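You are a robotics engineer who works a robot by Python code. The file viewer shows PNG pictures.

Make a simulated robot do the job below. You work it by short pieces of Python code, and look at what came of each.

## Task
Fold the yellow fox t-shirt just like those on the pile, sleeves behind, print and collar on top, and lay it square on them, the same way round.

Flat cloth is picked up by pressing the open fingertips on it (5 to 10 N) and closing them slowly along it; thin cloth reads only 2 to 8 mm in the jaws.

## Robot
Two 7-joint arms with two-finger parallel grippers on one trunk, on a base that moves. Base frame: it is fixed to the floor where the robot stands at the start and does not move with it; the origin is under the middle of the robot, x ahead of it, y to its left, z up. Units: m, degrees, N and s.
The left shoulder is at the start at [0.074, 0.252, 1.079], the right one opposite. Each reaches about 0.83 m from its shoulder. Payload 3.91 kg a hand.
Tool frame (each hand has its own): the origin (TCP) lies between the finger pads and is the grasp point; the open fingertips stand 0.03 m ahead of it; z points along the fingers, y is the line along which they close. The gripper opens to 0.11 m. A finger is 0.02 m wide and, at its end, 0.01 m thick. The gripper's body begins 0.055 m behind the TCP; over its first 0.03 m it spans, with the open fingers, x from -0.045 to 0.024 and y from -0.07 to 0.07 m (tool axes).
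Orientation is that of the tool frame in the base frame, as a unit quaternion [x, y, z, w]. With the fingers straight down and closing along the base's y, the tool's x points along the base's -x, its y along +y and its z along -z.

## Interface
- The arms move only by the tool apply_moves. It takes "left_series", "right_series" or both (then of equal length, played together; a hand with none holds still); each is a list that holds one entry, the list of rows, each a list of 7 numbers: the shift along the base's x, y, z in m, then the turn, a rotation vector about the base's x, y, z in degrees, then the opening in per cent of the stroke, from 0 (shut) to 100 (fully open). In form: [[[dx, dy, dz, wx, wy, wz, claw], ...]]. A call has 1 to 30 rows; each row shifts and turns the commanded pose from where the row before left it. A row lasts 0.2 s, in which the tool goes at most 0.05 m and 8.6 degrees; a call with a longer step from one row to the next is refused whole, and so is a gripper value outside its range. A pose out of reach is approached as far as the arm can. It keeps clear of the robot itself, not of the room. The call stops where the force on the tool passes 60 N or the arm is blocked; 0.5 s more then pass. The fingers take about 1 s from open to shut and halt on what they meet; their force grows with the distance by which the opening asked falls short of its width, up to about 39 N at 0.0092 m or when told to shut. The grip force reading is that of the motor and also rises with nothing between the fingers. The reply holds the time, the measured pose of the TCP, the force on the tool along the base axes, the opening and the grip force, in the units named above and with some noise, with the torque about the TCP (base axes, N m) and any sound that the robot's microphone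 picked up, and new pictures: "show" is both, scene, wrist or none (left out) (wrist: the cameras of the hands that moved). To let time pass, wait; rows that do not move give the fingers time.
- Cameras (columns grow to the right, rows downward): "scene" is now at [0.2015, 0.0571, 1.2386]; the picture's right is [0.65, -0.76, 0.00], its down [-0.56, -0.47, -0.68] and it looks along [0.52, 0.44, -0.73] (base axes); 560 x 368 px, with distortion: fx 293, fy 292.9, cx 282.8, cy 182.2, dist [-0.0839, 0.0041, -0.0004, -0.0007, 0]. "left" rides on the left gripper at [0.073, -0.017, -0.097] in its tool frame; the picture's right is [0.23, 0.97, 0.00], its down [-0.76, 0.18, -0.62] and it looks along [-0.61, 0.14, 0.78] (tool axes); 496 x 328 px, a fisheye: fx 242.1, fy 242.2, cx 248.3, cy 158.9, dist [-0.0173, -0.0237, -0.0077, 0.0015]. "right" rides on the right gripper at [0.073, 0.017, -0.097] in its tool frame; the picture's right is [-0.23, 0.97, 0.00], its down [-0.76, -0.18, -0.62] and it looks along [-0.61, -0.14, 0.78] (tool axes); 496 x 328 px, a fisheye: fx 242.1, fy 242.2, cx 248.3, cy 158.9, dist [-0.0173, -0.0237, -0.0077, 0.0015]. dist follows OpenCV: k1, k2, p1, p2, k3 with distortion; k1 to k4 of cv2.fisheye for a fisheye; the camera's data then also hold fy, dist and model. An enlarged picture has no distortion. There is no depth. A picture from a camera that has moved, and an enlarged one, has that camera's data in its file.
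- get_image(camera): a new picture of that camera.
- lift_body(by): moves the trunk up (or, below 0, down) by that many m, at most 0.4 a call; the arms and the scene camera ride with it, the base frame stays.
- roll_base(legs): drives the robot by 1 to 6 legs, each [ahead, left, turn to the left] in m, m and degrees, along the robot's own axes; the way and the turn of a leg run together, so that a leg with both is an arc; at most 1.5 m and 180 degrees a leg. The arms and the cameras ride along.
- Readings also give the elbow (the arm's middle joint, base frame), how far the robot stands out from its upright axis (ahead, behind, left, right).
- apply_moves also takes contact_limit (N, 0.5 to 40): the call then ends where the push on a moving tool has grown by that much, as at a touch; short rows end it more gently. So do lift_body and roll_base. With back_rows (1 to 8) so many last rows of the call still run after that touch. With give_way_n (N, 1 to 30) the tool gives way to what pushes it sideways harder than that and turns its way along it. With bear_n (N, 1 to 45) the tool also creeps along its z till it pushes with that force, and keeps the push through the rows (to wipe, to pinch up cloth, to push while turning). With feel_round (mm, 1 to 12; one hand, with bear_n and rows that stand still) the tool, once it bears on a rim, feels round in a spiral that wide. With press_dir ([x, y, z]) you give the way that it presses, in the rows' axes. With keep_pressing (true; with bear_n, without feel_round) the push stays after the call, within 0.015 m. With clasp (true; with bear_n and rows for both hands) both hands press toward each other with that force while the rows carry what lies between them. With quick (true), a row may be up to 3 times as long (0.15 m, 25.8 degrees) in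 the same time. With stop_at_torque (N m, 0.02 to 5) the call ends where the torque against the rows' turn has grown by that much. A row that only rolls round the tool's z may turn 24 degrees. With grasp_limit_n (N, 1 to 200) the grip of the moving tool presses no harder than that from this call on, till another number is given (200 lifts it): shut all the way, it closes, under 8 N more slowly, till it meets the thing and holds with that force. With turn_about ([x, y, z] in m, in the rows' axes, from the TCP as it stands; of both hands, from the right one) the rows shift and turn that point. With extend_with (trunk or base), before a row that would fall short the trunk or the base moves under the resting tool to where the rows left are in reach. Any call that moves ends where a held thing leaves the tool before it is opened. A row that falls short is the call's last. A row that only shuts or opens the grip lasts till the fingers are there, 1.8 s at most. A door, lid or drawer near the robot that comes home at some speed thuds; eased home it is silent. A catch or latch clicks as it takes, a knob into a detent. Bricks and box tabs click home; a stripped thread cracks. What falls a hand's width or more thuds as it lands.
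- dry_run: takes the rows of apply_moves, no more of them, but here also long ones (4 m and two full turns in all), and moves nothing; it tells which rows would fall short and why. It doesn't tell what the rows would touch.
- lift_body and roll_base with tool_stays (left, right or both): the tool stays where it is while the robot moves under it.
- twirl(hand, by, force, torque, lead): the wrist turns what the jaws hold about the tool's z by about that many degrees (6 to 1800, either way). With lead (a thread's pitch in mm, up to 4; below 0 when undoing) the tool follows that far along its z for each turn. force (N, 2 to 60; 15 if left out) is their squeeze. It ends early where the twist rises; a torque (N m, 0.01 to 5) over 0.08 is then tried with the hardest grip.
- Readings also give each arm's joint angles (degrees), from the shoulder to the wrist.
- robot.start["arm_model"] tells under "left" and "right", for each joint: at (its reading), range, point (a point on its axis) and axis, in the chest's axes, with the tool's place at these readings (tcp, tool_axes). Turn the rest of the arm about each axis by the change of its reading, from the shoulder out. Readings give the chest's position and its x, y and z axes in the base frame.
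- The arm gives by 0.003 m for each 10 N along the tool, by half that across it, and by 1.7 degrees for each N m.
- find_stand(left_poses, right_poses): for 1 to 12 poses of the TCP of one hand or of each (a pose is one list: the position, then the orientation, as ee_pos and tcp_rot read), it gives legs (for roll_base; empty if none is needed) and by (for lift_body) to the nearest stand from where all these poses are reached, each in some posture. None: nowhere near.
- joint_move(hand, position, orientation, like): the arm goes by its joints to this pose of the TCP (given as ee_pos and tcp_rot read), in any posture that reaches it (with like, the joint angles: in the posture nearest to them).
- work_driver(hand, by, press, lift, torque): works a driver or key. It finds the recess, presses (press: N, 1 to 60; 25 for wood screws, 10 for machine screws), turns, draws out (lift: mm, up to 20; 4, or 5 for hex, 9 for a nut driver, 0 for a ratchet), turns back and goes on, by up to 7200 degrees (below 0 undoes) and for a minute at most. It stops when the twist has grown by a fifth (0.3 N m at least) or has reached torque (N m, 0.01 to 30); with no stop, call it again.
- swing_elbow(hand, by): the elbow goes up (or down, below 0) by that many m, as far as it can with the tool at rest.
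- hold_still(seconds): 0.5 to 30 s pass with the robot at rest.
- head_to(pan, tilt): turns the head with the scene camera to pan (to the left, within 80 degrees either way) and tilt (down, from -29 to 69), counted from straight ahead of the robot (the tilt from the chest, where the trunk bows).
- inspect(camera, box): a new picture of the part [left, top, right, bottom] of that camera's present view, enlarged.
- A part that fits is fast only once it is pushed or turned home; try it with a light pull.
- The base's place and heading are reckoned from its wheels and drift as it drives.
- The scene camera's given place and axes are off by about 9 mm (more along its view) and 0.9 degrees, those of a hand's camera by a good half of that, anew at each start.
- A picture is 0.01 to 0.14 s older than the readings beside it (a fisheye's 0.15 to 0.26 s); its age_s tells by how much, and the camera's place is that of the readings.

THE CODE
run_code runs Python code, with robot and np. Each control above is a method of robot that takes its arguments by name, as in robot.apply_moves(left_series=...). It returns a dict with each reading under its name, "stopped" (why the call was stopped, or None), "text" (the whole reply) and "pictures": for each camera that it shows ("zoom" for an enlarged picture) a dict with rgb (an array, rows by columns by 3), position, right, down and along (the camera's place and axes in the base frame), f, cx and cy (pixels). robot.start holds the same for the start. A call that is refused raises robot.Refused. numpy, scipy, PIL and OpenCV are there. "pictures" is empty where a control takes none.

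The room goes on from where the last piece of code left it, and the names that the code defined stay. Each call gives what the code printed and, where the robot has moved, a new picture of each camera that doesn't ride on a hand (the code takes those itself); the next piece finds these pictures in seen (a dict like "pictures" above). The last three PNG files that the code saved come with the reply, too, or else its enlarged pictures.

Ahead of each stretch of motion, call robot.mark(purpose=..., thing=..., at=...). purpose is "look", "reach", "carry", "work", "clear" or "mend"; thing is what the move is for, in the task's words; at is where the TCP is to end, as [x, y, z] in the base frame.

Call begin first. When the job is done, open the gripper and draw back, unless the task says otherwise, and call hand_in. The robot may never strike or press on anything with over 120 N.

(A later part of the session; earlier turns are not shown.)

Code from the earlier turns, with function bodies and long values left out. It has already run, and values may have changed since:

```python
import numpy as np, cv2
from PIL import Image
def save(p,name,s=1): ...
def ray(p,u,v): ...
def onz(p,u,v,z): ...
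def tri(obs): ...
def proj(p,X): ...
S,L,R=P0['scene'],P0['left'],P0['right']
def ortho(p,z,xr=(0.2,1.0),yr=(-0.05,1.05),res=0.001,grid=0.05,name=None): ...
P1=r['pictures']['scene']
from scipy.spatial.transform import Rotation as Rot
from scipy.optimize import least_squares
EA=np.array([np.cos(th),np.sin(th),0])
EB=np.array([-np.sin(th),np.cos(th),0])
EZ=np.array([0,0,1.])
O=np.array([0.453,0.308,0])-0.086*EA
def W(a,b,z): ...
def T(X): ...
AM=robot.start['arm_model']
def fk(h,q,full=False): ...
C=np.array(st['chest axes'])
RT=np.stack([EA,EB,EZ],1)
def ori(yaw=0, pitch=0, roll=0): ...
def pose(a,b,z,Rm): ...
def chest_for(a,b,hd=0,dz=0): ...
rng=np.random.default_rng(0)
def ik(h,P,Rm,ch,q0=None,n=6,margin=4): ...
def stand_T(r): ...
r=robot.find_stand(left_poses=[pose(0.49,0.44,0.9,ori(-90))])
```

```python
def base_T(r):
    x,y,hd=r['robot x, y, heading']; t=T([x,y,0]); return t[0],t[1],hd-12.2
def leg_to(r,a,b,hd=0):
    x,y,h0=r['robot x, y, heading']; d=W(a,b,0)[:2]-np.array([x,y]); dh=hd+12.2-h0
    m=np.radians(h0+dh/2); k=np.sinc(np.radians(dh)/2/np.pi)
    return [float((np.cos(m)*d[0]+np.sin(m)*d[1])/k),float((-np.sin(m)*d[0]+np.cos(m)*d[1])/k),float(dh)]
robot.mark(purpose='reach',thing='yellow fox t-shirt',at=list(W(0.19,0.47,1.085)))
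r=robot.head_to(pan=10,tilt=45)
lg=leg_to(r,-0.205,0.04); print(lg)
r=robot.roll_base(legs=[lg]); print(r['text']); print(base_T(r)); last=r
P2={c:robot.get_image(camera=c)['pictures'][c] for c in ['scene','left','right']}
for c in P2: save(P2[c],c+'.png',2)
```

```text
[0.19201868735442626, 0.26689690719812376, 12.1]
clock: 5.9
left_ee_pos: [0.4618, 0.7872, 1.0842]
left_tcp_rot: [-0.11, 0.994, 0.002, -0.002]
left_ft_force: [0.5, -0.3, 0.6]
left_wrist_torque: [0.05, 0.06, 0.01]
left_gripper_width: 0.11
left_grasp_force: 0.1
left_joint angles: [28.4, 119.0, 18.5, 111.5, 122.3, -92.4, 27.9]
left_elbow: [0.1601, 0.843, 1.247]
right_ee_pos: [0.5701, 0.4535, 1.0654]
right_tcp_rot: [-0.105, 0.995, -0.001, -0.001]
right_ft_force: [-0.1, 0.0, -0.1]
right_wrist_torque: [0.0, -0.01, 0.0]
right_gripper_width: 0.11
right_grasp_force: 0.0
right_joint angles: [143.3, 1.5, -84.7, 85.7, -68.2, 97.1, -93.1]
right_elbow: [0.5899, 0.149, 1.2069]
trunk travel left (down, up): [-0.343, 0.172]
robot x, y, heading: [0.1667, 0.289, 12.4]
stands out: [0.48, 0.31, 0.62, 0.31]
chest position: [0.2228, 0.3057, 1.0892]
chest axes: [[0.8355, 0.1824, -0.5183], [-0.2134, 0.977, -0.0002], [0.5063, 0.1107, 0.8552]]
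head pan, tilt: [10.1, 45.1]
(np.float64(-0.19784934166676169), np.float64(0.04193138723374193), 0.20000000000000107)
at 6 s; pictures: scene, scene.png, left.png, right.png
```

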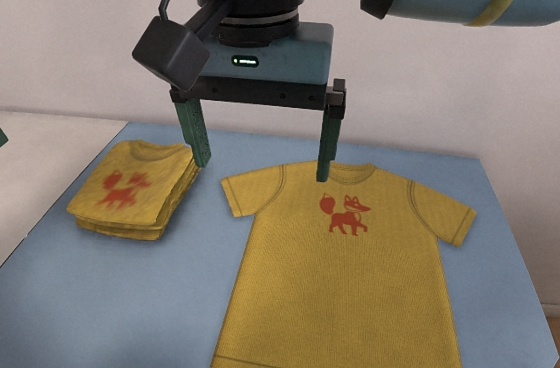

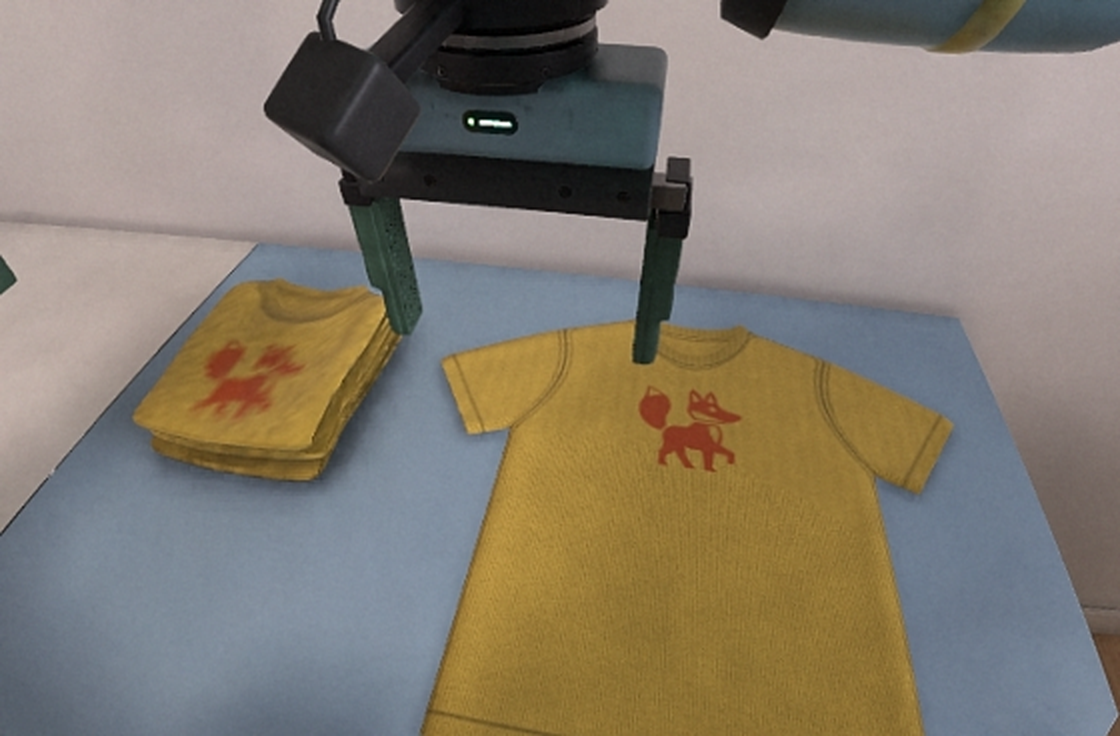

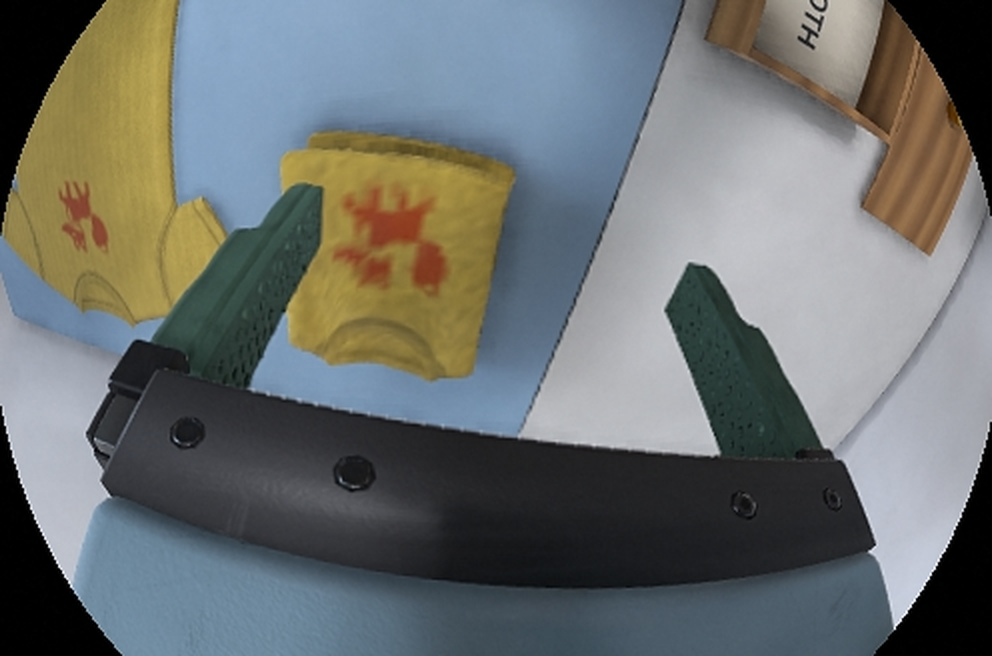

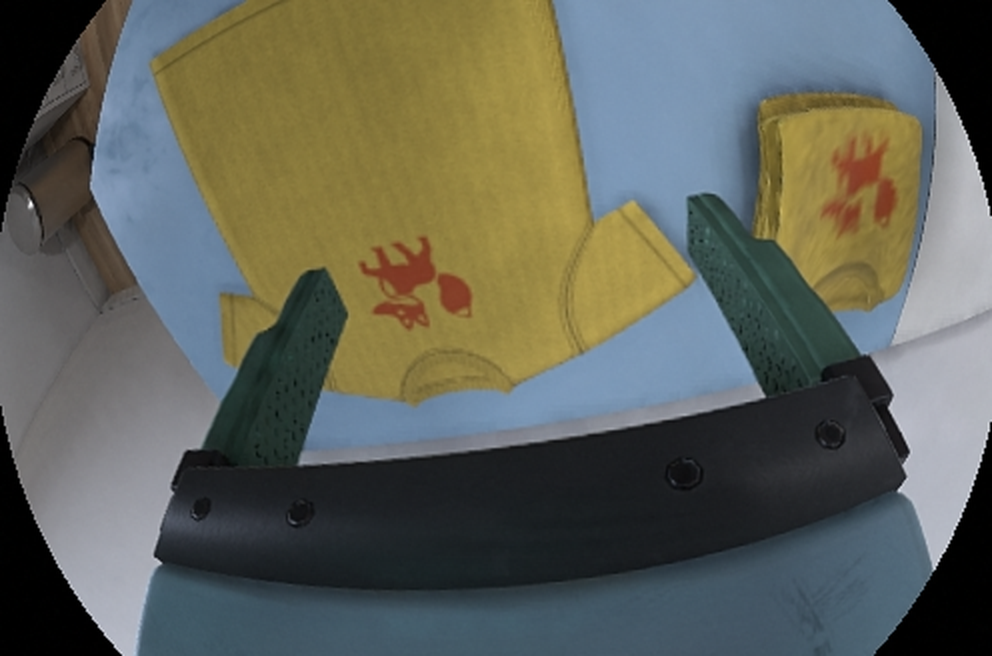

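```python
def orthoT(p,z,ar=(-0.1,0.66),br=(-0.36,0.64),res=0.001,grid=0.05,name=None,marks=()):
    xs=np.arange(ar[1],ar[0],-res); ys=np.arange(br[1],br[0],-res)
    A_,B_=np.meshgrid(xs,ys,indexing='ij')
    X=O+A_.reshape(-1,1)*EA+B_.reshape(-1,1)*EB+z*EZ
    uv=proj(p,X).reshape(A_.shape+(2,)).astype('float32')
    im=cv2.remap(np.array(p['rgb']).astype('uint8'),uv[...,0],uv[...,1],cv2.INTER_CUBIC)
    if grid:
        ov=im.copy()
        As=np.arange(np.ceil(ar[0]/grid)*grid,ar[1],grid); Bs=np.arange(np.ceil(br[0]/grid)*grid,br[1],grid)
        for x in As: i=int(round((ar[1]-x)/res)); cv2.line(ov,(0,i),(im.shape[1],i),(255,255,255),1)
        for y in Bs: j=int(round((br[1]-y)/res)); cv2.line(ov,(j,0),(j,im.shape[0]),(255,255,255),1)
        im=cv2.addWeighted(im,0.82,ov,0.18,0)
        for x in As: i=int(round((ar[1]-x)/res)); cv2.putText(im,'%.2f'%x,(0,i),0,0.4,(0,255,255),1)
        for y in Bs: j=int(round((br[1]-y)/res)); cv2.putText(im,'%.2f'%y,(j-14,12),0,0.4,(0,255,255),1)
    for m in marks: cv2.circle(im,(int(round((br[1]-m[1])/res)),int(round((ar[1]-m[0])/res))),3,(255,0,255),-1)
    if name: Image.fromarray(im).save(name)
    return im
S2,L2,R2=P2['scene'],P2['left'],P2['right']
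for n,o in dict(
 pileNR=[(S2,312/2,447/2),(L2,281/2,156/2),(R2,778/2,116/2)],
 pileNL=[(S2,133/2,418/2),(L2,515/2,180/2),(R2,921/2,120/2)],
 pileColL=[(S2,277/2,279/2),(L2,433/2,380/2),(R2,871/2,311/2)],
 pileFL=[(S2,240/2,283/2),(L2,471/2,376/2),(R2,901/2,289/2)],
 pileFR=[(S2,388/2,296/2),(L2,291/2,343/2)],
 pileColR=[(S2,365/2,287/2),(L2,329/2,364/2)],
 colR=[(S2,743/2,326/2),(L2,78/2,311/2),(R2,414/2,406/2)],
 slvLow=[(S2,469/2,435/2),(L2,203/2,197/2),(R2,635/2,200/2)],
 slvUp=[(S2,442/2,360/2),(R2,696/2,279/2)]).items():
    x,e=tri(o); print(n,T(x),e)
orthoT(S2,0.805,name='o1.png'); orthoT(R2,0.805,name='o2.png'); orthoT(L2,0.865,ar=(0.2,0.6),br=(0.25,0.65),res=0.0005,grid=0.02,name='o3.png');
```

```text
pileNR [0.2647 0.317  0.8578] [0.0057, 0.0041, 0.0019]
pileNL [0.2607 0.4924 0.8574] [0.0071, 0.0121, 0.0053]
pileColL [0.4785 0.4681 0.8513] [0.0058, 0.008, 0.0052]
pileFL [0.455  0.5022 0.8583] [0.0059, 0.0066, 0.001]
pileFR [0.4515 0.3255 0.8639] [0.0077, 0.0077]
pileColR [0.4746 0.3627 0.8559] [0.0054, 0.0054]
colR [ 0.5318 -0.0464  0.8136] [0.006, 0.0048, 0.0031]
slvLow [0.3398 0.2102 0.8059] [0.0048, 0.0056, 0.0019]
slvUp [0.4045 0.2511 0.8419] [0.0018, 0.0018]
at 6 s; pictures: o1.png, o2.png, o3.png
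```

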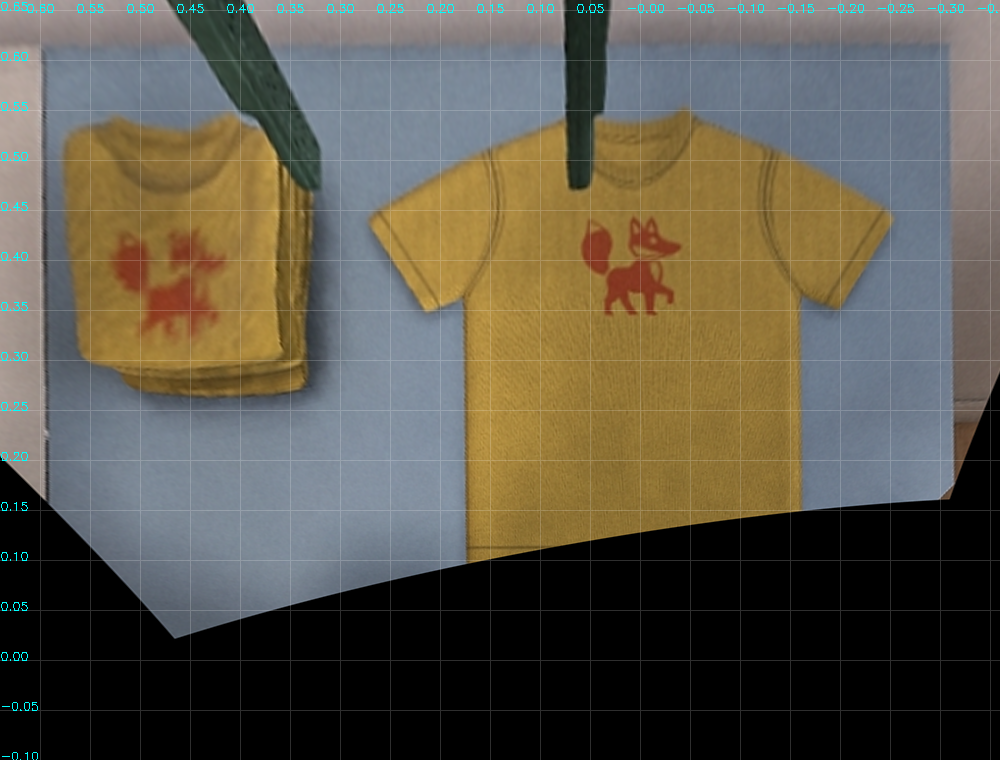

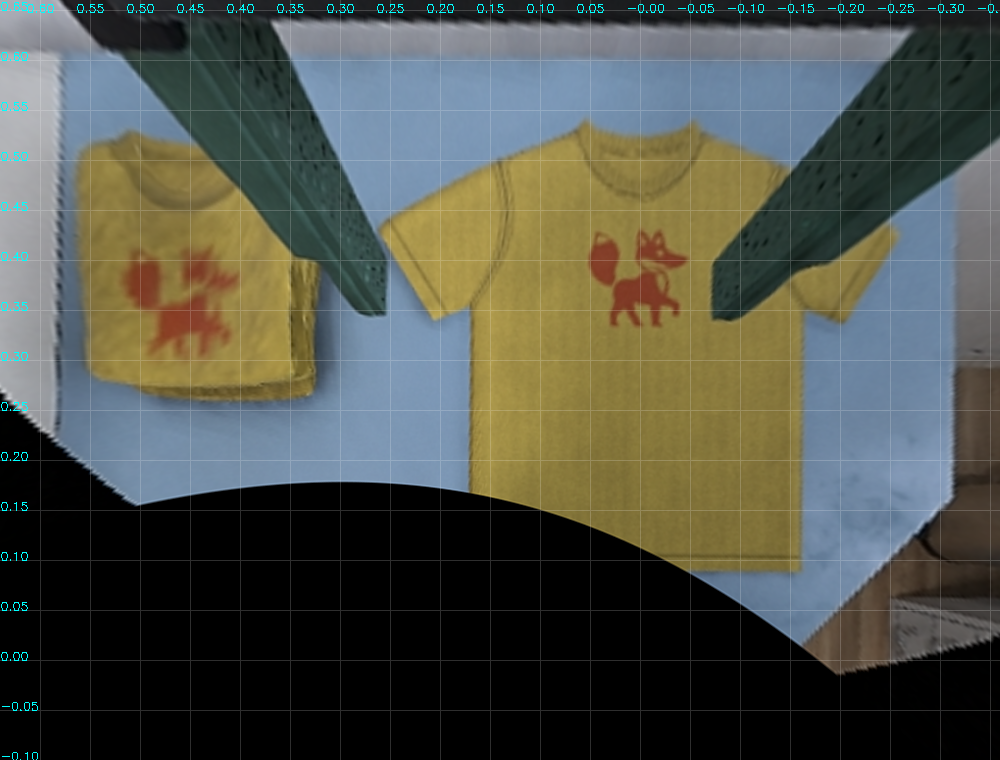

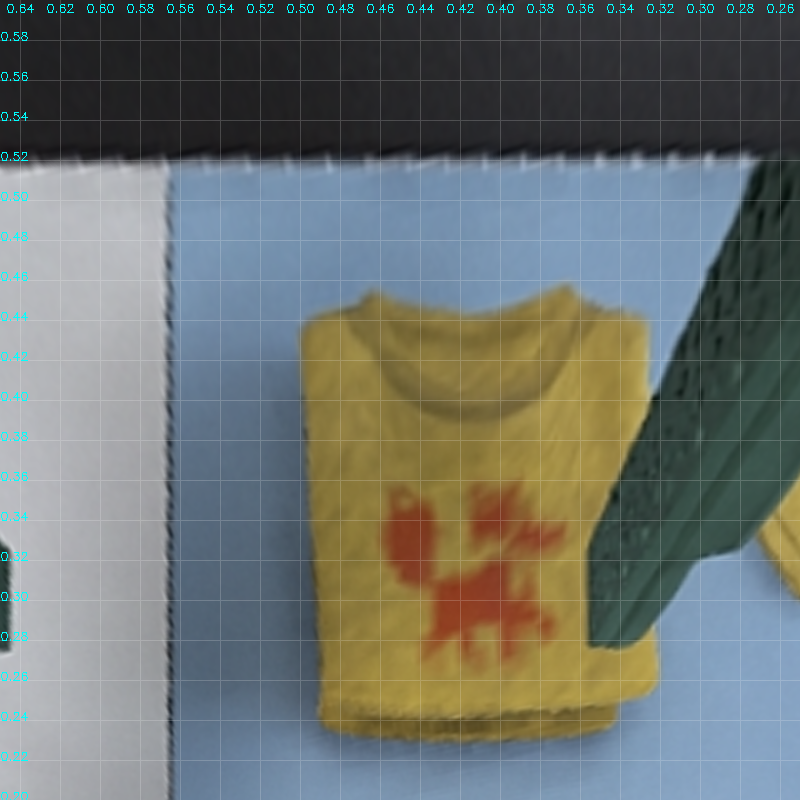

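```python
from scipy.spatial.transform import Slerp
from scipy.interpolate import PchipInterpolator
def cur(r,h): return np.array(r[h+'_ee_pos']),Rot.from_quat(r[h+'_tcp_rot']).as_matrix(),100*r[h+'_gripper_width']/0.11
def to_rows(start,seq):
    rows=[];p,Rm=start[0],start[1]
    for P,A,g in seq:
        rows.append([*map(float,P-p),*map(float,np.degrees(Rot.from_matrix(A@Rm.T).as_rotvec())),float(np.clip(g,0,100))]); p,Rm=P,A
    return rows
def dry(Ls=None,Rs=None,r=None):
    r=r or last; kw={}
    if Ls: kw['left_series']=[to_rows(cur(r,'left'),Ls)]
    if Rs: kw['right_series']=[to_rows(cur(r,'right'),Rs)]
    try: return robot.dry_run(**kw)['text']
    except robot.Refused as e: return 'REFUSED '+str(e)
def K(a,b,z,yaw=0,pitch=0,roll=0,g=40): return (W(a,b,z),ori(yaw,pitch,roll),g)
print(T(last['left_ee_pos']),T(last['right_ee_pos']))
for pit in [0,10,20]:
  print('right crease',pit,dry([K(0.12,0.2,0.95),K(0.12,-0.089,0.86),K(0.12,-0.089,0.835)],[K(0.4,-0.05,1.0),K(0.49,-0.089,0.86,0,pit),K(0.49,-0.089,0.835,0,pit)]))
  print('left crease',pit,dry([K(0.35,0.3,1.0),K(0.49,0.089,0.86,0,pit),K(0.49,0.089,0.835,0,pit)],[K(0.15,0.089,0.95),K(0.12,0.089,0.86),K(0.12,0.089,0.835)]))
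```

```text
[0.1959 0.4665 1.0842] [0.2312 0.1175 1.0654]
right crease 0 left hand would fall short: row 2, 3 (row 2: joint 2 at its end (1 is at the shoulder); short by 0.252 m and 0.0 degrees; another posture of the arm reaches the last pose; with extend_with the robot looks for a place from which the rows are in reach)
left crease 0 left hand would fall short: row 2, 3 (row 2: joint 2 at its end (1 is at the shoulder); short by 0.21 m and 0.0 degrees; the last pose is in reach with the trunk moved by -0.15 m; with extend_with the robot looks for a place from which the rows are in reach)
right crease 10 left hand would fall short: row 2, 3 (row 2: joint 2 at its end (1 is at the shoulder); short by 0.252 m and 0.0 degrees; another posture of the arm reaches the last pose; with extend_with the robot looks for a place from which the rows are in reach)
left crease 10 left hand would fall short: row 2, 3 (row 2: joint 2 at its end (1 is at the shoulder); short by 0.201 m and 7.0 degrees; another posture of the arm reaches the last pose; with extend_with the robot looks for a place from which the rows are in reach)
right crease 20 left hand would fall short: row 2, 3 (row 2: joint 2 at its end (1 is at the shoulder); short by 0.252 m and 0.0 degrees; another posture of the arm reaches the last pose; with extend_with the robot looks for a place from which the rows are in reach)
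left crease 20 left hand would fall short: row 2, 3 (row 2: joint 2 at its end (1 is at the shoulder); short by 0.191 m and 13.0 degrees; another posture of the arm reaches the last pose; with extend_with the robot looks for a place from which the rows are in reach)
at 6 s; pictures: scene
```

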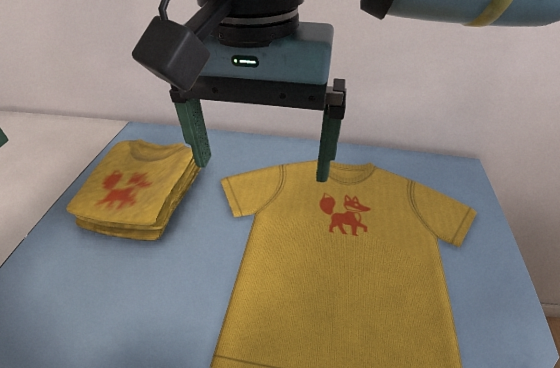

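```python
def elbow(h,q,ch):
    _,_,pts=fk(h,q,True); return T(ch[0]+ch[1]@pts[3])
def sols(h,k,ch,n=14):
    out=[]
    for i in range(n):
        e,q=ik(h,k[0],k[1],ch,n=1)
        if e<0.5:
            lo,hi=np.array(AM[h]['range']).T
            out.append((np.min(np.minimum(q-lo,hi-q)),q))
    out.sort(key=lambda x:-x[0]); return out
ch=chest_for(*base_T(last))
for h,k in [('left',K(0.12,-0.089,0.86)),('right',K(0.49,-0.089,0.86,0,10)),('left',K(0.49,0.089,0.86,0,15)),('right',K(0.12,0.089,0.86))]:
    print(h,T(k[0]))
    for m,q in sols(h,k,ch)[:5]: print('  ',round(m),q.round(0),elbow(h,q,ch))
```

```text
left [ 0.12  -0.089  0.86 ]
   13 [120. -10. -94. 101.  89. -86. 111.] [0.2002 0.2083 1.0727]
   4 [  96.  -12.  -77.  101.   68. -111.  105.] [0.1707 0.1988 0.9505]
   4 [  96.  -12.  -77.  101.   68. -111.  105.] [0.1707 0.1988 0.9505]
right [ 0.49  -0.089  0.86 ]
   35 [ 122.   15.  -99.   57.  -91.   76. -137.] [ 0.2081 -0.2686  1.0796]
   34 [117.  16. -88.  57.  79. -81.  42.] [ 0.2071 -0.2698  1.0556]
   33 [ 129.   14. -114.   57.  102.  -69.   42.] [ 0.208  -0.2598  1.1108]
   30 [113.  15. -79.  57.  72. -85.  41.] [ 0.2056 -0.2677  1.0371]
   20 [ 134.   10. -127.   57.  -66.   62. -140.] [ 0.2063 -0.2452  1.1368]
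left [0.49  0.089 0.86 ]
   28 [118.   5. -91.  52.  77. -77.  49.] [0.211  0.2943 1.0611]
   28 [122.   5. -99.  52.  85. -73.  50.] [0.2115 0.2927 1.0777]
   27 [ 125.    4. -105.   52.  -89.   70. -130.] [0.2113 0.2899 1.0904]
   25 [ 129.    2. -115.   52.  -80.   65. -131.] [0.2098 0.2825 1.1102]
   25 [106.   2. -63.  52.  51. -89.  43.] [0.2023 0.2806 1.0025]
right [0.12  0.089 0.86 ]
   23 [ 139.    0. -109.  117.  -81.   66.  -68.] [ 0.1988 -0.1831  1.1726]
   22 [ 144.   -1. -113.  117.  102.  -60.  111.] [ 0.1889 -0.1725  1.1986]
   18 [110.   5. -87. 117.  81. -97. 112.] [ 0.2077 -0.2051  1.018 ]
   4 [  97.    3.  -77.  117.   73. -111.  109.] [ 0.1863 -0.1946  0.9482]
at 6 s; pictures: none, as the robot has not moved
```

```python
qL=np.array(last['left_joint angles'])
k=K(0.42,0.16,0.97,0,15)
e,q=ik('left',k[0],k[1],ch,q0=np.array([116,10,-85,70,75,-80,50.]),n=1); print(e,q)
for s in np.linspace(0,1,9):
    qq=qL+(q-qL)*s; P,A,pts=fk('left',qq,True)
    print(T(ch[0]+ch[1]@P),RT.T@ch[1]@A[:,2],T(ch[0]+ch[1]@pts[3]),T(ch[0]+ch[1]@pts[5]))
qlike=q
def track(h,ks,ch,q0):
    q=np.array(q0,float)
    for k in ks:
        e,q=ik(h,k[0],k[1],ch,q0=q,n=1); print('  ',T(k[0]).round(3),round(e,1),q.round(0))
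print('left');track('left',[K(0.486,0.094,0.835,0,10),K(0.486,0.05,0.93,0,15),K(0.486,0.0,1.03,0,25),K(0.486,0.18,0.84,0,10,-30)],ch,q)
print('right');track('right',[K(0.11,0.094,0.835),K(0.11,0.05,0.93),K(0.11,0.0,1.03),K(0.11,0.18,0.84,0,0,-30)],ch,last['right_joint angles'])
print(dry(None,[K(0.15,0.094,0.95),K(0.11,0.094,0.835),K(0.11,0.0,1.03),K(0.11,0.18,0.84),K(0.11,0.18,0.84,0,0,-30)]))
```

```text
8.208976095097067e-05 [124.4738  24.4032 -81.9697  83.7595  79.0744 -91.8513  58.243 ]
[0.196  0.4627 1.0844] [-0.0035  0.0033 -1.0001] [-0.0869  0.5808  1.247 ] [0.1967 0.4621 1.2744]
[0.1981 0.5145 1.0537] [ 0.0741 -0.1312 -0.9887] [-0.1105  0.6112  1.1836] [0.1841 0.5395 1.2416]
[0.2134 0.5332 1.006 ] [ 0.1192 -0.2579 -0.9589] [-0.106   0.6259  1.1154] [0.1908 0.5822 1.1882]
[0.2459 0.5154 0.9572] [ 0.1266 -0.3612 -0.9239] [-0.0741  0.6239  1.0549] [0.2219 0.5841 1.1327]
[0.2904 0.465  0.9219] [ 0.1022 -0.4215 -0.9011] [-0.0209  0.6055  1.0129] [0.271  0.5451 1.0931]
[0.3364 0.3918 0.9076] [ 0.0678 -0.4195 -0.9053] [0.0437 0.5721 0.9968] [0.3235 0.4715 1.0796]
[0.3748 0.3086 0.9139] [ 0.0594 -0.3438 -0.9372] [0.1079 0.5257 1.0089] [0.3635 0.374  1.092 ]
[0.4019 0.2283 0.936 ] [ 0.1159 -0.1971 -0.9736] [0.1601 0.4692 1.0461] [0.3799 0.2658 1.121 ]
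[0.42 0.16 0.97] [ 0.2588  0.     -0.966 ] [0.1915 0.4057 1.1011] [0.3709 0.1601 1.1535]
left
   [0.486 0.094 0.835] 0.0 [114.   3. -86.  46.  76. -80.  44.]
   [0.486 0.05  0.93 ] 0.0 [122.  -1. -84.  47.  76. -85.  48.]
   [ 0.486 -0.     1.03 ] 0.0 [132.  -8. -83.  43.  74. -85.  51.]
   [0.486 0.18  0.84 ] 0.0 [105.  26. -72.  61.  92. -68.  32.]
right
   [0.11  0.094 0.835] 0.0 [ 124.    2. -102.  117.  -93.   79.  -64.]
   [0.11 0.05 0.93] 0.0 [132.  11. -91. 125. -80.  85. -66.]
   [ 0.11 -0.    1.03] 0.0 [140.  21. -79. 126. -65.  93. -71.]
   [0.11 0.18 0.84] 34.5 [111. -19. -94.  87. -91. 111. -72.]
right hand would fall short: row 3, 4, 5 (row 3: the arm would meet the robot's body; short by 0.039 m and 0.0 degrees; no clear posture reaches the last pose from here; it does with the base 0.0 m ahead and 0.1 to the left; it does with the tool turned by [17.0, 22.0, -11.0] degrees about the base axes; with extend_with the robot looks for a place from which the rows are in reach)
at 6 s; pictures: scene
```

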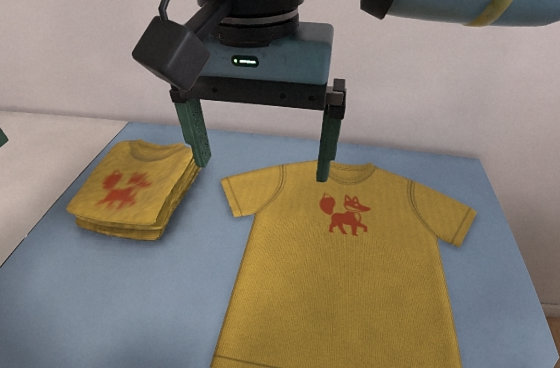

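```python
for pit in [-10,-20,-30]:
  for b in [0.0,0.05]:
    print(pit,b,dry(None,[K(0.15,0.094,0.95),K(0.11,0.094,0.835),K(0.11,b,1.04,0,pit),K(0.11,0.17,0.84,0,0)])[:230])
for y in [170,-170]:
  print(y,dry(None,[K(0.2,0.094,1.0,y/2),K(0.15,0.094,0.95,y),K(0.11,0.094,0.835,y),K(0.11,0.0,1.04,y,0),K(0.11,0.17,0.84,y,0)])[:230])
```

```text
-10 0.0 every row is in reach
-10 0.05 every row is in reach
-20 0.0 every row is in reach
-20 0.05 every row is in reach
-30 0.0 every row is in reach
-30 0.05 every row is in reach
170 right hand would fall short: row 2, 3, 4, 5 (row 2: joint 6, 7 at its end (1 is at the shoulder); short by 0.065 m and 78.0 degrees; another posture of the arm reaches the last pose; with extend_with the robot looks for a place fr
-170 every row is in reach
at 6 s; pictures: scene
```

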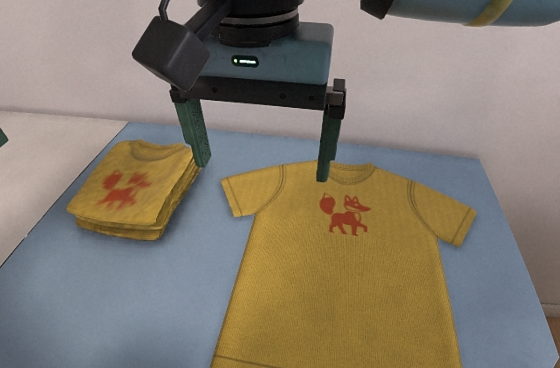

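```python
def interp(start,keys,ns):
    # smooth path through keys; ns rows per segment
    ks=[start]+list(keys); t=np.r_[0,np.cumsum(ns)]; tt=np.arange(1,t[-1]+1)
    Pp=PchipInterpolator(t,np.array([k[0] for k in ks]))(tt)
    Rr=Slerp(t,Rot.from_matrix(np.array([k[1] for k in ks])))(tt).as_matrix()
    g=np.interp(tt,t,[k[2] for k in ks])
    return list(zip(Pp,Rr,g))
GR={'left':100,'right':100}
def status(r):
    for h in ['left','right']:
        print(h,'T',T(r[h+'_ee_pos']).round(4),'F',r[h+'_ft_force'],'w',r[h+'_gripper_width'],'g',r[h+'_grasp_force'],'q',r[h+'_joint angles'])
    print('stopped',r['stopped'],'clock',r['clock'],'base',np.round(base_T(r),3))
    known=('clock','left_','right_','trunk','robot x','stands','chest','head')
    for l in r['text'].split('\n'):
        if not l.startswith(known): print('  >',l)
def start_of(h):
    p,A,_=cur(last,h); return (p,A,GR[h])
def run_seq(Ls=None,Rs=None,check=True,**kw):
    global last
    a={}
    if Ls: a['left_series']=[to_rows(start_of('left'),Ls)]
    if Rs: a['right_series']=[to_rows(start_of('right'),Rs)]
    if check:
        t=robot.dry_run(**a)['text']
        if 'every row is in reach' not in t: raise RuntimeError(t)
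    r=robot.apply_moves(**a,**kw); last=r
    if Ls: GR['left']=Ls[-1][2]
    if Rs: GR['right']=Rs[-1][2]
    status(r); return r
def move(Lk=None,Rk=None,ns=None,**kw):
    return run_seq(interp(start_of('left'),Lk,ns) if Lk else None,interp(start_of('right'),Rk,ns) if Rk else None,**kw)
def pics(cs=('scene','left','right'),s=2):
    out={c:robot.get_image(camera=c)['pictures'][c] for c in cs}
    for c in out: save(out[c],c+'.png',s)
    return out
k=K(0.38,0.17,1.06,0,15)
e,qlike=ik('left',k[0],k[1],ch,q0=np.array([128,24,-85,84,79,-90,58.]),n=1); print(e,qlike)
for s in np.linspace(0,1,9):
    qq=qL+(qlike-qL)*s; P,A,pts=fk('left',qq,True); print(T(ch[0]+ch[1]@P))
robot.mark(purpose='reach',thing='yellow fox t-shirt, hem at the left crease',at=list(W(0.112,0.094,0.88)))
move(None,[K(0.112,0.094,0.88,g=41)],[8])
```

```text
3.387497632599931e-05 [134.3609  27.3929 -80.2203  89.1885  88.2399 -98.852   61.3374]
[0.196  0.4627 1.0844]
[0.1931 0.5092 1.0618]
[0.2054 0.5234 1.0249]
[0.2358 0.5037 0.9897]
[0.2777 0.4546 0.9696]
[0.3197 0.3851 0.9704]
[0.3521 0.3072 0.9897]
[0.3713 0.2325 1.0212]
[0.38 0.17 1.06]
left T [0.1958 0.4666 1.0841] F [0.0, 0.1, 0.5] w 0.11 g 0.1 q [28.4, 119.0, 18.5, 111.5, 122.4, -92.5, 27.9]
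right T [0.1118 0.094  0.8803] F [0.1, 0.1, 0.0] w 0.0451 g 0.1 q [131.1, 3.0, -98.8, 118.4, -85.2, 78.1, -65.6]
stopped None clock 7.9 base [-0.198  0.042  0.2  ]
  > right joints allow a turn about the tool's z of: [240.0, -100.0]
at 8 s; pictures: scene
```

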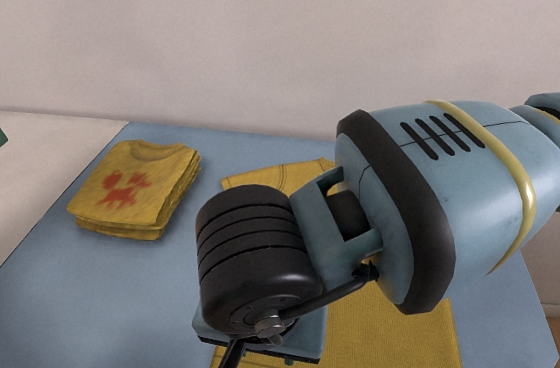

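```python
P3a=pics(('left',))
robot.mark(purpose='reach',thing='yellow fox t-shirt, shoulder at the left crease',at=list(W(0.484,0.094,0.88)))
last=robot.joint_move(hand='left',position=list(k[0]),orientation=list(Rot.from_matrix(k[1]).as_quat()),like=list(qlike)); status(last)
move([K(0.484,0.094,0.88,0,10,g=41)],None,[7])
P3=pics()
```

```text
left T [0.3802 0.1696 1.0599] F [-0.1, -0.3, 0.8] w 0.11 g 0.1 q [132.2, 26.4, -77.3, 88.7, 86.3, -100.9, 61.5]
right T [0.1118 0.0938 0.8801] F [0.0, 0.0, -0.2] w 0.0451 g 0.1 q [130.9, 3.0, -99.0, 118.3, -85.3, 78.0, -65.6]
stopped None clock 12.5 base [-0.198  0.042  0.2  ]
left T [0.4841 0.0947 0.8796] F [0.1, -0.3, 0.7] w 0.0449 g 0.0 q [117.9, 3.4, -84.5, 48.4, 76.7, -84.4, 44.8]
right T [0.1119 0.0939 0.8803] F [-0.1, 0.1, -0.1] w 0.0451 g 0.1 q [131.2, 3.0, -98.8, 118.4, -85.1, 78.2, -65.6]
stopped None clock 14.3 base [-0.198  0.042  0.2  ]
  > left joints allow a turn about the tool's z of: [210.0, -130.0]
at 14 s; pictures: scene, scene.png, left.png, right.png
```

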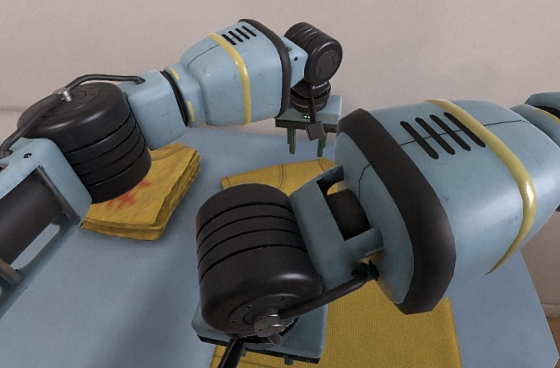

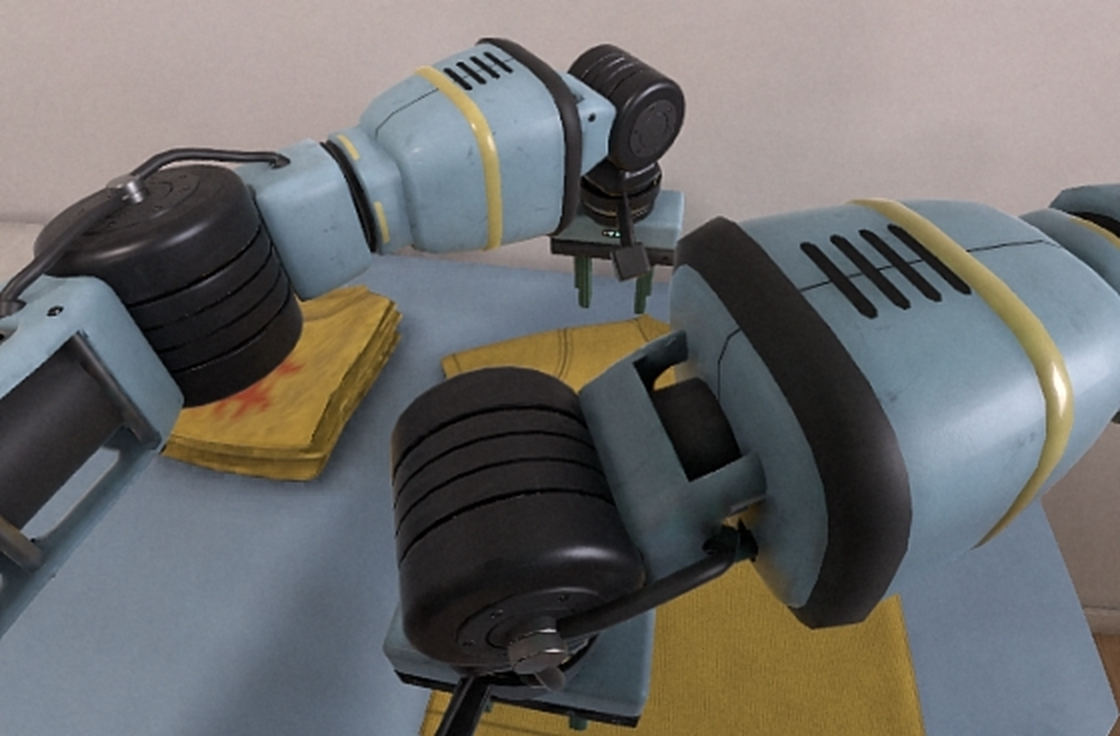

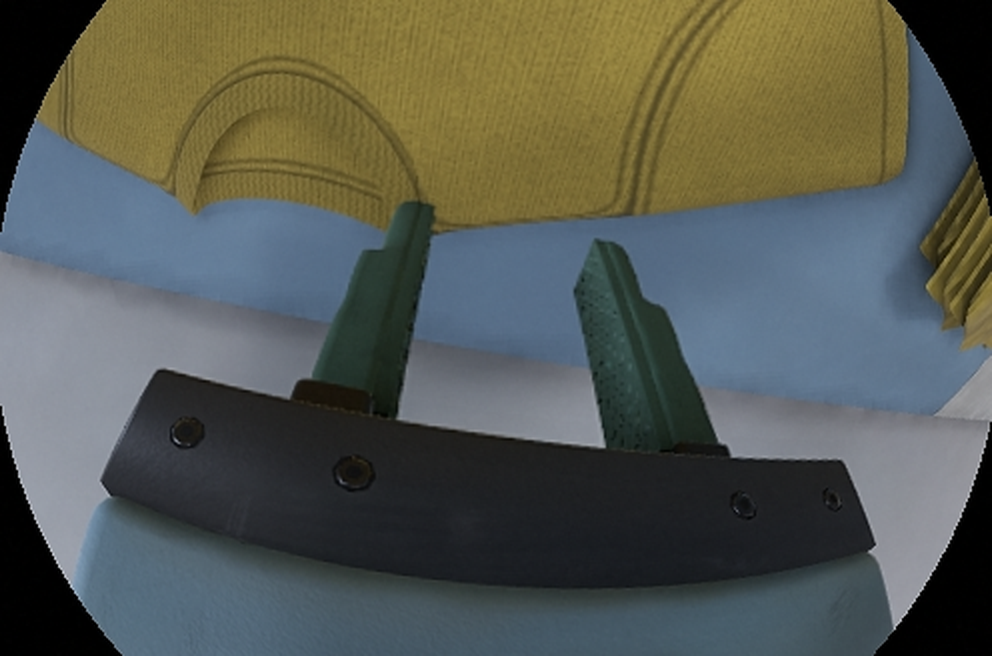

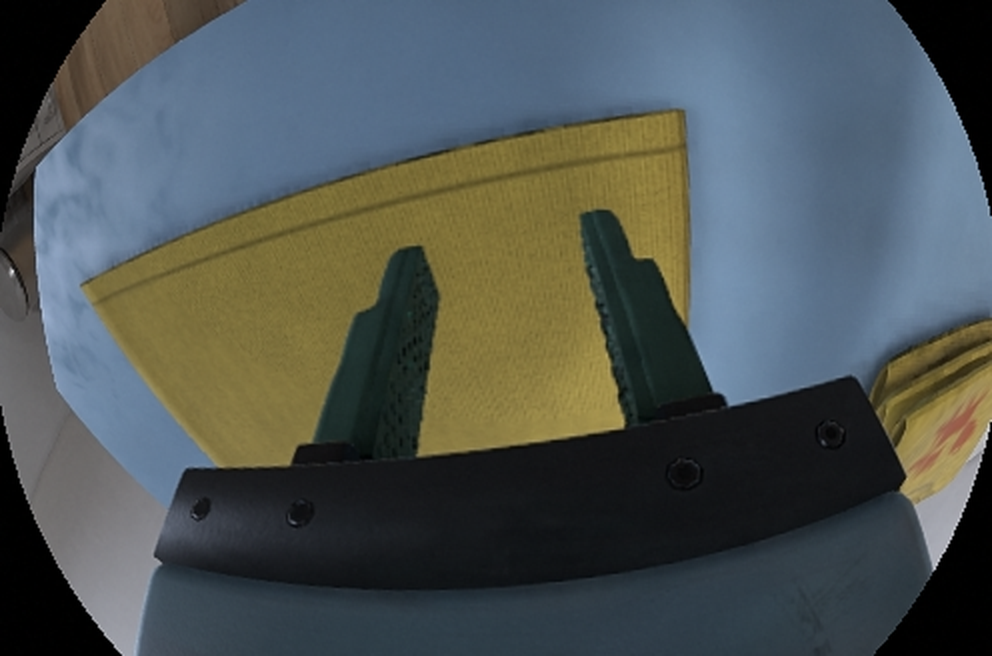

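```python
# bundle adjustment: mount corrections per camera, base drift at first stand
views={'S0':(S,'scene',0),'L0':(L,'left',0),'R0':(R,'right',0),'S1':(P1,'scene',0),'S2':(S2,'scene',1),'L2':(L2,'left',1),'R2':(R2,'right',1),'L3':(P3['left'],'left',1),'R3':(P3['right'],'right',1),'S3':(P3['scene'],'scene',1)}
obs={ # 2x pixel coords
 'hemR':dict(S0=(703,464),L0=(188,151),R0=(607,150),S1=(510,178),R2=(151,61),R3=(81,285)),
 'hemL':dict(S0=(399,340),L0=(552,126),R0=(902,67),S1=(145,171),R3=(684,110)),
 'slLlow':dict(S0=(494,215),L0=(569,358),R0=(930,256),S2=(469,435),L2=(203,197),R2=(635,200)),
 'slLup':dict(S0=(495,173),L0=(605,411),R0=(942,297),S2=(442,360),R2=(696,279),L3=(903,178)),
 'slRlow':dict(S0=(803,310),S2=(920,495),R2=(221,294)),
 'slRup':dict(S0=(864,284),S2=(954,423)),
 'colR':dict(S2=(743,326),L2=(78,311),R2=(414,406),L3=(195,214)),
 'pitL':dict(S2=(511,429),L2=(175,207),R2=(593,222),L0=(535,367),R0=(908,274)),
 'tab1':dict(S0=(657,545),L0=(178,65),R0=(570,48),S1=(497,266)),
 'tab2':dict(S0=(890,470),L0=(110,230),R0=(473,287),S1=(685,122),R2=(92,188),R3=(36,167)),
 'tabFR':dict(S2=(959,320),L2=(14,315),R3=(57,388)),
 'tabFL':dict(S2=(259,243),L3=(934,413)),
}
names=list(obs)
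def corr(p,c,dr=None):
    q=dict(p); M=np.stack([p['right'],p['down'],p['along']],1); pos=np.array(p['position'])+M@c[:3]
    M=M@Rot.from_rotvec(c[3:]).as_matrix()
    if dr is not None:
        Rz=Rot.from_euler('z',dr[2]).as_matrix(); pos=Rz@pos+np.r_[dr[:2],0]; M=Rz@M
    q['position']=pos;q['right'],q['down'],q['along']=M.T; return q
def tip(r,h,x,y):
    p,A,_=cur(r,h); return p+A@np.array([x,y,0.03])
w=0.0225
tips=[('L3',tip(last,'left',0.01,-w),(433,205)),('L3',tip(last,'left',0.01,w),(596,239)),('L3',tip(last,'left',-0.01,w),(574,290)),
      ('R3',tip(last,'right',0.01,-w),(421,247)),('R3',tip(last,'right',0.01,w),(582,213)),('R3',tip(last,'right',-0.01,-w),(439,295))]
for v,X,uv in tips: print(v,proj(views[v][0],X)*2+0.5,uv)
ci={'scene':0,'left':1,'right':2}
def unpack(x): return x[:18].reshape(3,6),x[18:21],x[21],x[22:].reshape(-1,2)
def res(x):
    cs,dr,z,pts=unpack(x); V={k:corr(p,cs[ci[c]],dr if s==0 else None) for k,(p,c,s) in views.items()}
    o=[]
    for n,pt in zip(names,pts):
        X=np.r_[pt,z+(0 if n.startswith('tab') else 0.002)]
        for v,uv in obs[n].items(): o+=list((proj(V[v],X)[0]-(np.array(uv)-0.5)/2)/0.8)
    for v,X,uv in tips: o+=list((proj(V[v],X)[0]-(np.array(uv)-0.5)/2)/2.0)
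    o+=list(cs[0,:3]/0.006)+list(cs[0,3:]/0.01)+list(cs[1:,:3].ravel()/0.003)+list(cs[1:,3:].ravel()/0.006)+list(dr/np.array([.006,.006,.01]))
    return np.array(o)
x0=np.r_[np.zeros(21),0.803,np.ravel([onz(views[list(obs[n])[0]][0],*(np.array(list(obs[n].values())[0])/2),0.803)[:2] for n in names])]
sol=least_squares(res,x0,loss='soft_l1'); CS,dr,ZT,pts=unpack(sol.x)
print(np.sqrt(np.mean(sol.fun**2)),CS,dr,ZT)
for n,pt in zip(names,pts): print(n,T(np.r_[pt,ZT]))
def cal(p,c): return corr(p,CS[ci[c]])
orthoT(cal(P3['left'],'left'),ZT+0.003,ar=(0.35,0.62),br=(-0.15,0.3),res=0.0005,grid=0.02,name='o1.png')
orthoT(cal(P3['right'],'right'),ZT+0.003,ar=(0.0,0.27),br=(-0.2,0.25),res=0.0005,grid=0.02,name='o2.png');
```

```text
L3 [[427.6656 207.6692]] (433, 205)
L3 [[576.3933 238.1544]] (596, 239)
L3 [[557.1289 290.9118]] (574, 290)
R3 [[418.0776 236.6895]] (421, 247)
R3 [[564.1792 205.9624]] (582, 213)
R3 [[437.2746 288.6922]] (439, 295)
20.506500920290797 [[-0.003   0.0094 -0.0017 -0.0011  0.0069 -0.0004]
 [-0.0053 -0.0003 -0.     -0.002   0.0008 -0.    ]
 [-0.0017 -0.0019  0.0003  0.0033  0.0081 -0.016 ]] [0.0063 0.0077 0.0019] 0.8033739060207038
hemR [ 0.0909 -0.161   0.8034]
hemL [0.0884 0.169  0.8034]
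slLlow [0.3347 0.2085 0.8034]
slLup [0.4252 0.2649 0.8034]
slRlow [ 0.3382 -0.1982  0.8034]
slRup [ 0.4268 -0.253   0.8034]
colR [ 0.5362 -0.0477  0.8034]
pitL [0.3491 0.1714 0.8034]
tab1 [ 0.0044 -0.1571  0.8034]
tab2 [ 0.1642 -0.3132  0.8034]
tabFR [ 0.5992 -0.3113  0.8034]
tabFL [0.598  0.5844 0.8034]
at 14 s; pictures: o1.png, o2.png
```

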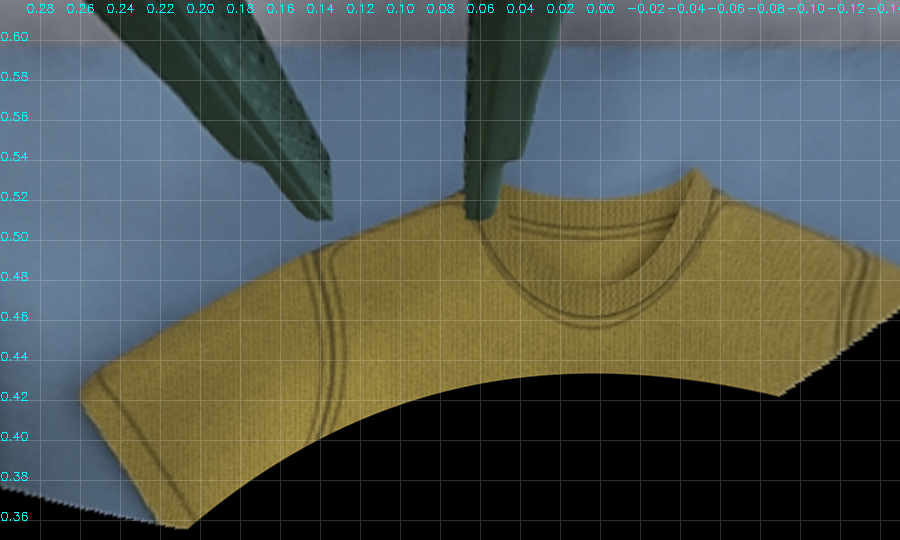

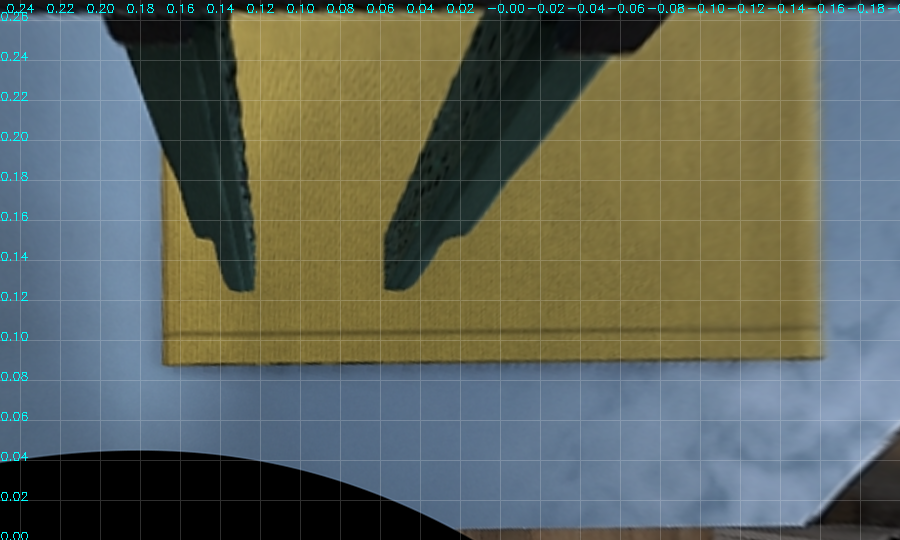

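```python
rr=np.abs(sol.fun); print(np.argsort(-rr)[:4],np.sort(-rr)[:4])
robot.mark(purpose='reach',thing='yellow fox t-shirt, left crease',at=list(W(0.486,0.095,0.837)))
move([K(0.486,0.095,0.844,0,5,g=41)],[K(0.112,0.094,0.843,g=41)],[3])
robot.mark(purpose='work',thing='pinch up the yellow fox t-shirt at the left crease',at=list(W(0.486,0.095,0.835)))
def hold_rows(gs): return [[[0,0,0,0,0,0,float(g)] for g in gs]]
gs=[41]*5
try:
    last=robot.apply_moves(left_series=hold_rows(gs),right_series=hold_rows(gs),bear_n=7); status(last)
except robot.Refused as e: print('refused',e)
```

```text
[98 93 99 92] [-144.3225 -137.1463 -133.18    -12.114 ]
left T [0.4857 0.0952 0.8442] F [0.1, -0.4, 0.9] w 0.0449 g 0.1 q [115.0, -2.0, -83.8, 35.8, 78.0, -84.7, 37.5]
right T [0.1119 0.0942 0.8426] F [0.0, 0.1, 0.0] w 0.0451 g 0.0 q [127.6, 2.2, -103.0, 117.8, -90.3, 75.8, -64.7]
stopped None clock 15.4 base [-0.198  0.042  0.2  ]
  > left joints allow a turn about the tool's z of: [210.0, -130.0]
  > right joints allow a turn about the tool's z of: [230.0, -100.0]
left T [0.4864 0.0945 0.8321] F [0.2, -0.5, 2.3] w 0.0449 g 0.0 q [114.0, -2.7, -83.8, 34.2, 77.4, -83.6, 36.7]
right T [0.1115 0.0938 0.8315] F [0.0, -0.3, 2.5] w 0.0451 g 0.1 q [126.5, 2.0, -104.2, 117.5, -91.9, 75.1, -64.5]
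stopped None clock 16.7 base [-0.198  0.042  0.2  ]
  > left joints allow a turn about the tool's z of: [210.0, -130.0]
  > right joints allow a turn about the tool's z of: [240.0, -100.0]
at 17 s; pictures: scene
```

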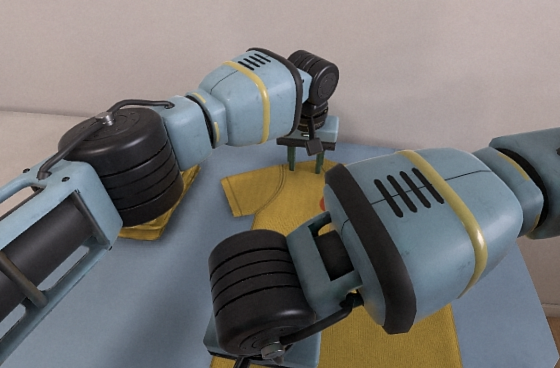

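```python
gs=[41,41,41,41,37,33,29,25,21,17,13,8,0,0]
last=robot.apply_moves(left_series=hold_rows(gs),right_series=hold_rows(gs),bear_n=7); status(last); GR['left']=GR['right']=0
P4=pics()
```

```text
left T [0.4871 0.0946 0.8314] F [-1.8, 0.3, 7.1] w 0.0044 g 30.2 q [113.8, -3.7, -83.1, 32.0, 77.1, -83.8, 35.3]
right T [0.1117 0.0948 0.8311] F [0.3, -0.3, 7.2] w 0.0032 g 39.0 q [126.2, 2.0, -104.1, 117.3, -91.9, 75.2, -65.3]
stopped None clock 31.6 base [-0.198  0.042  0.2  ]
  > left joints allow a turn about the tool's z of: [200.0, -140.0]
  > right joints allow a turn about the tool's z of: [240.0, -100.0]
at 32 s; pictures: scene, scene.png, left.png, right.png
```

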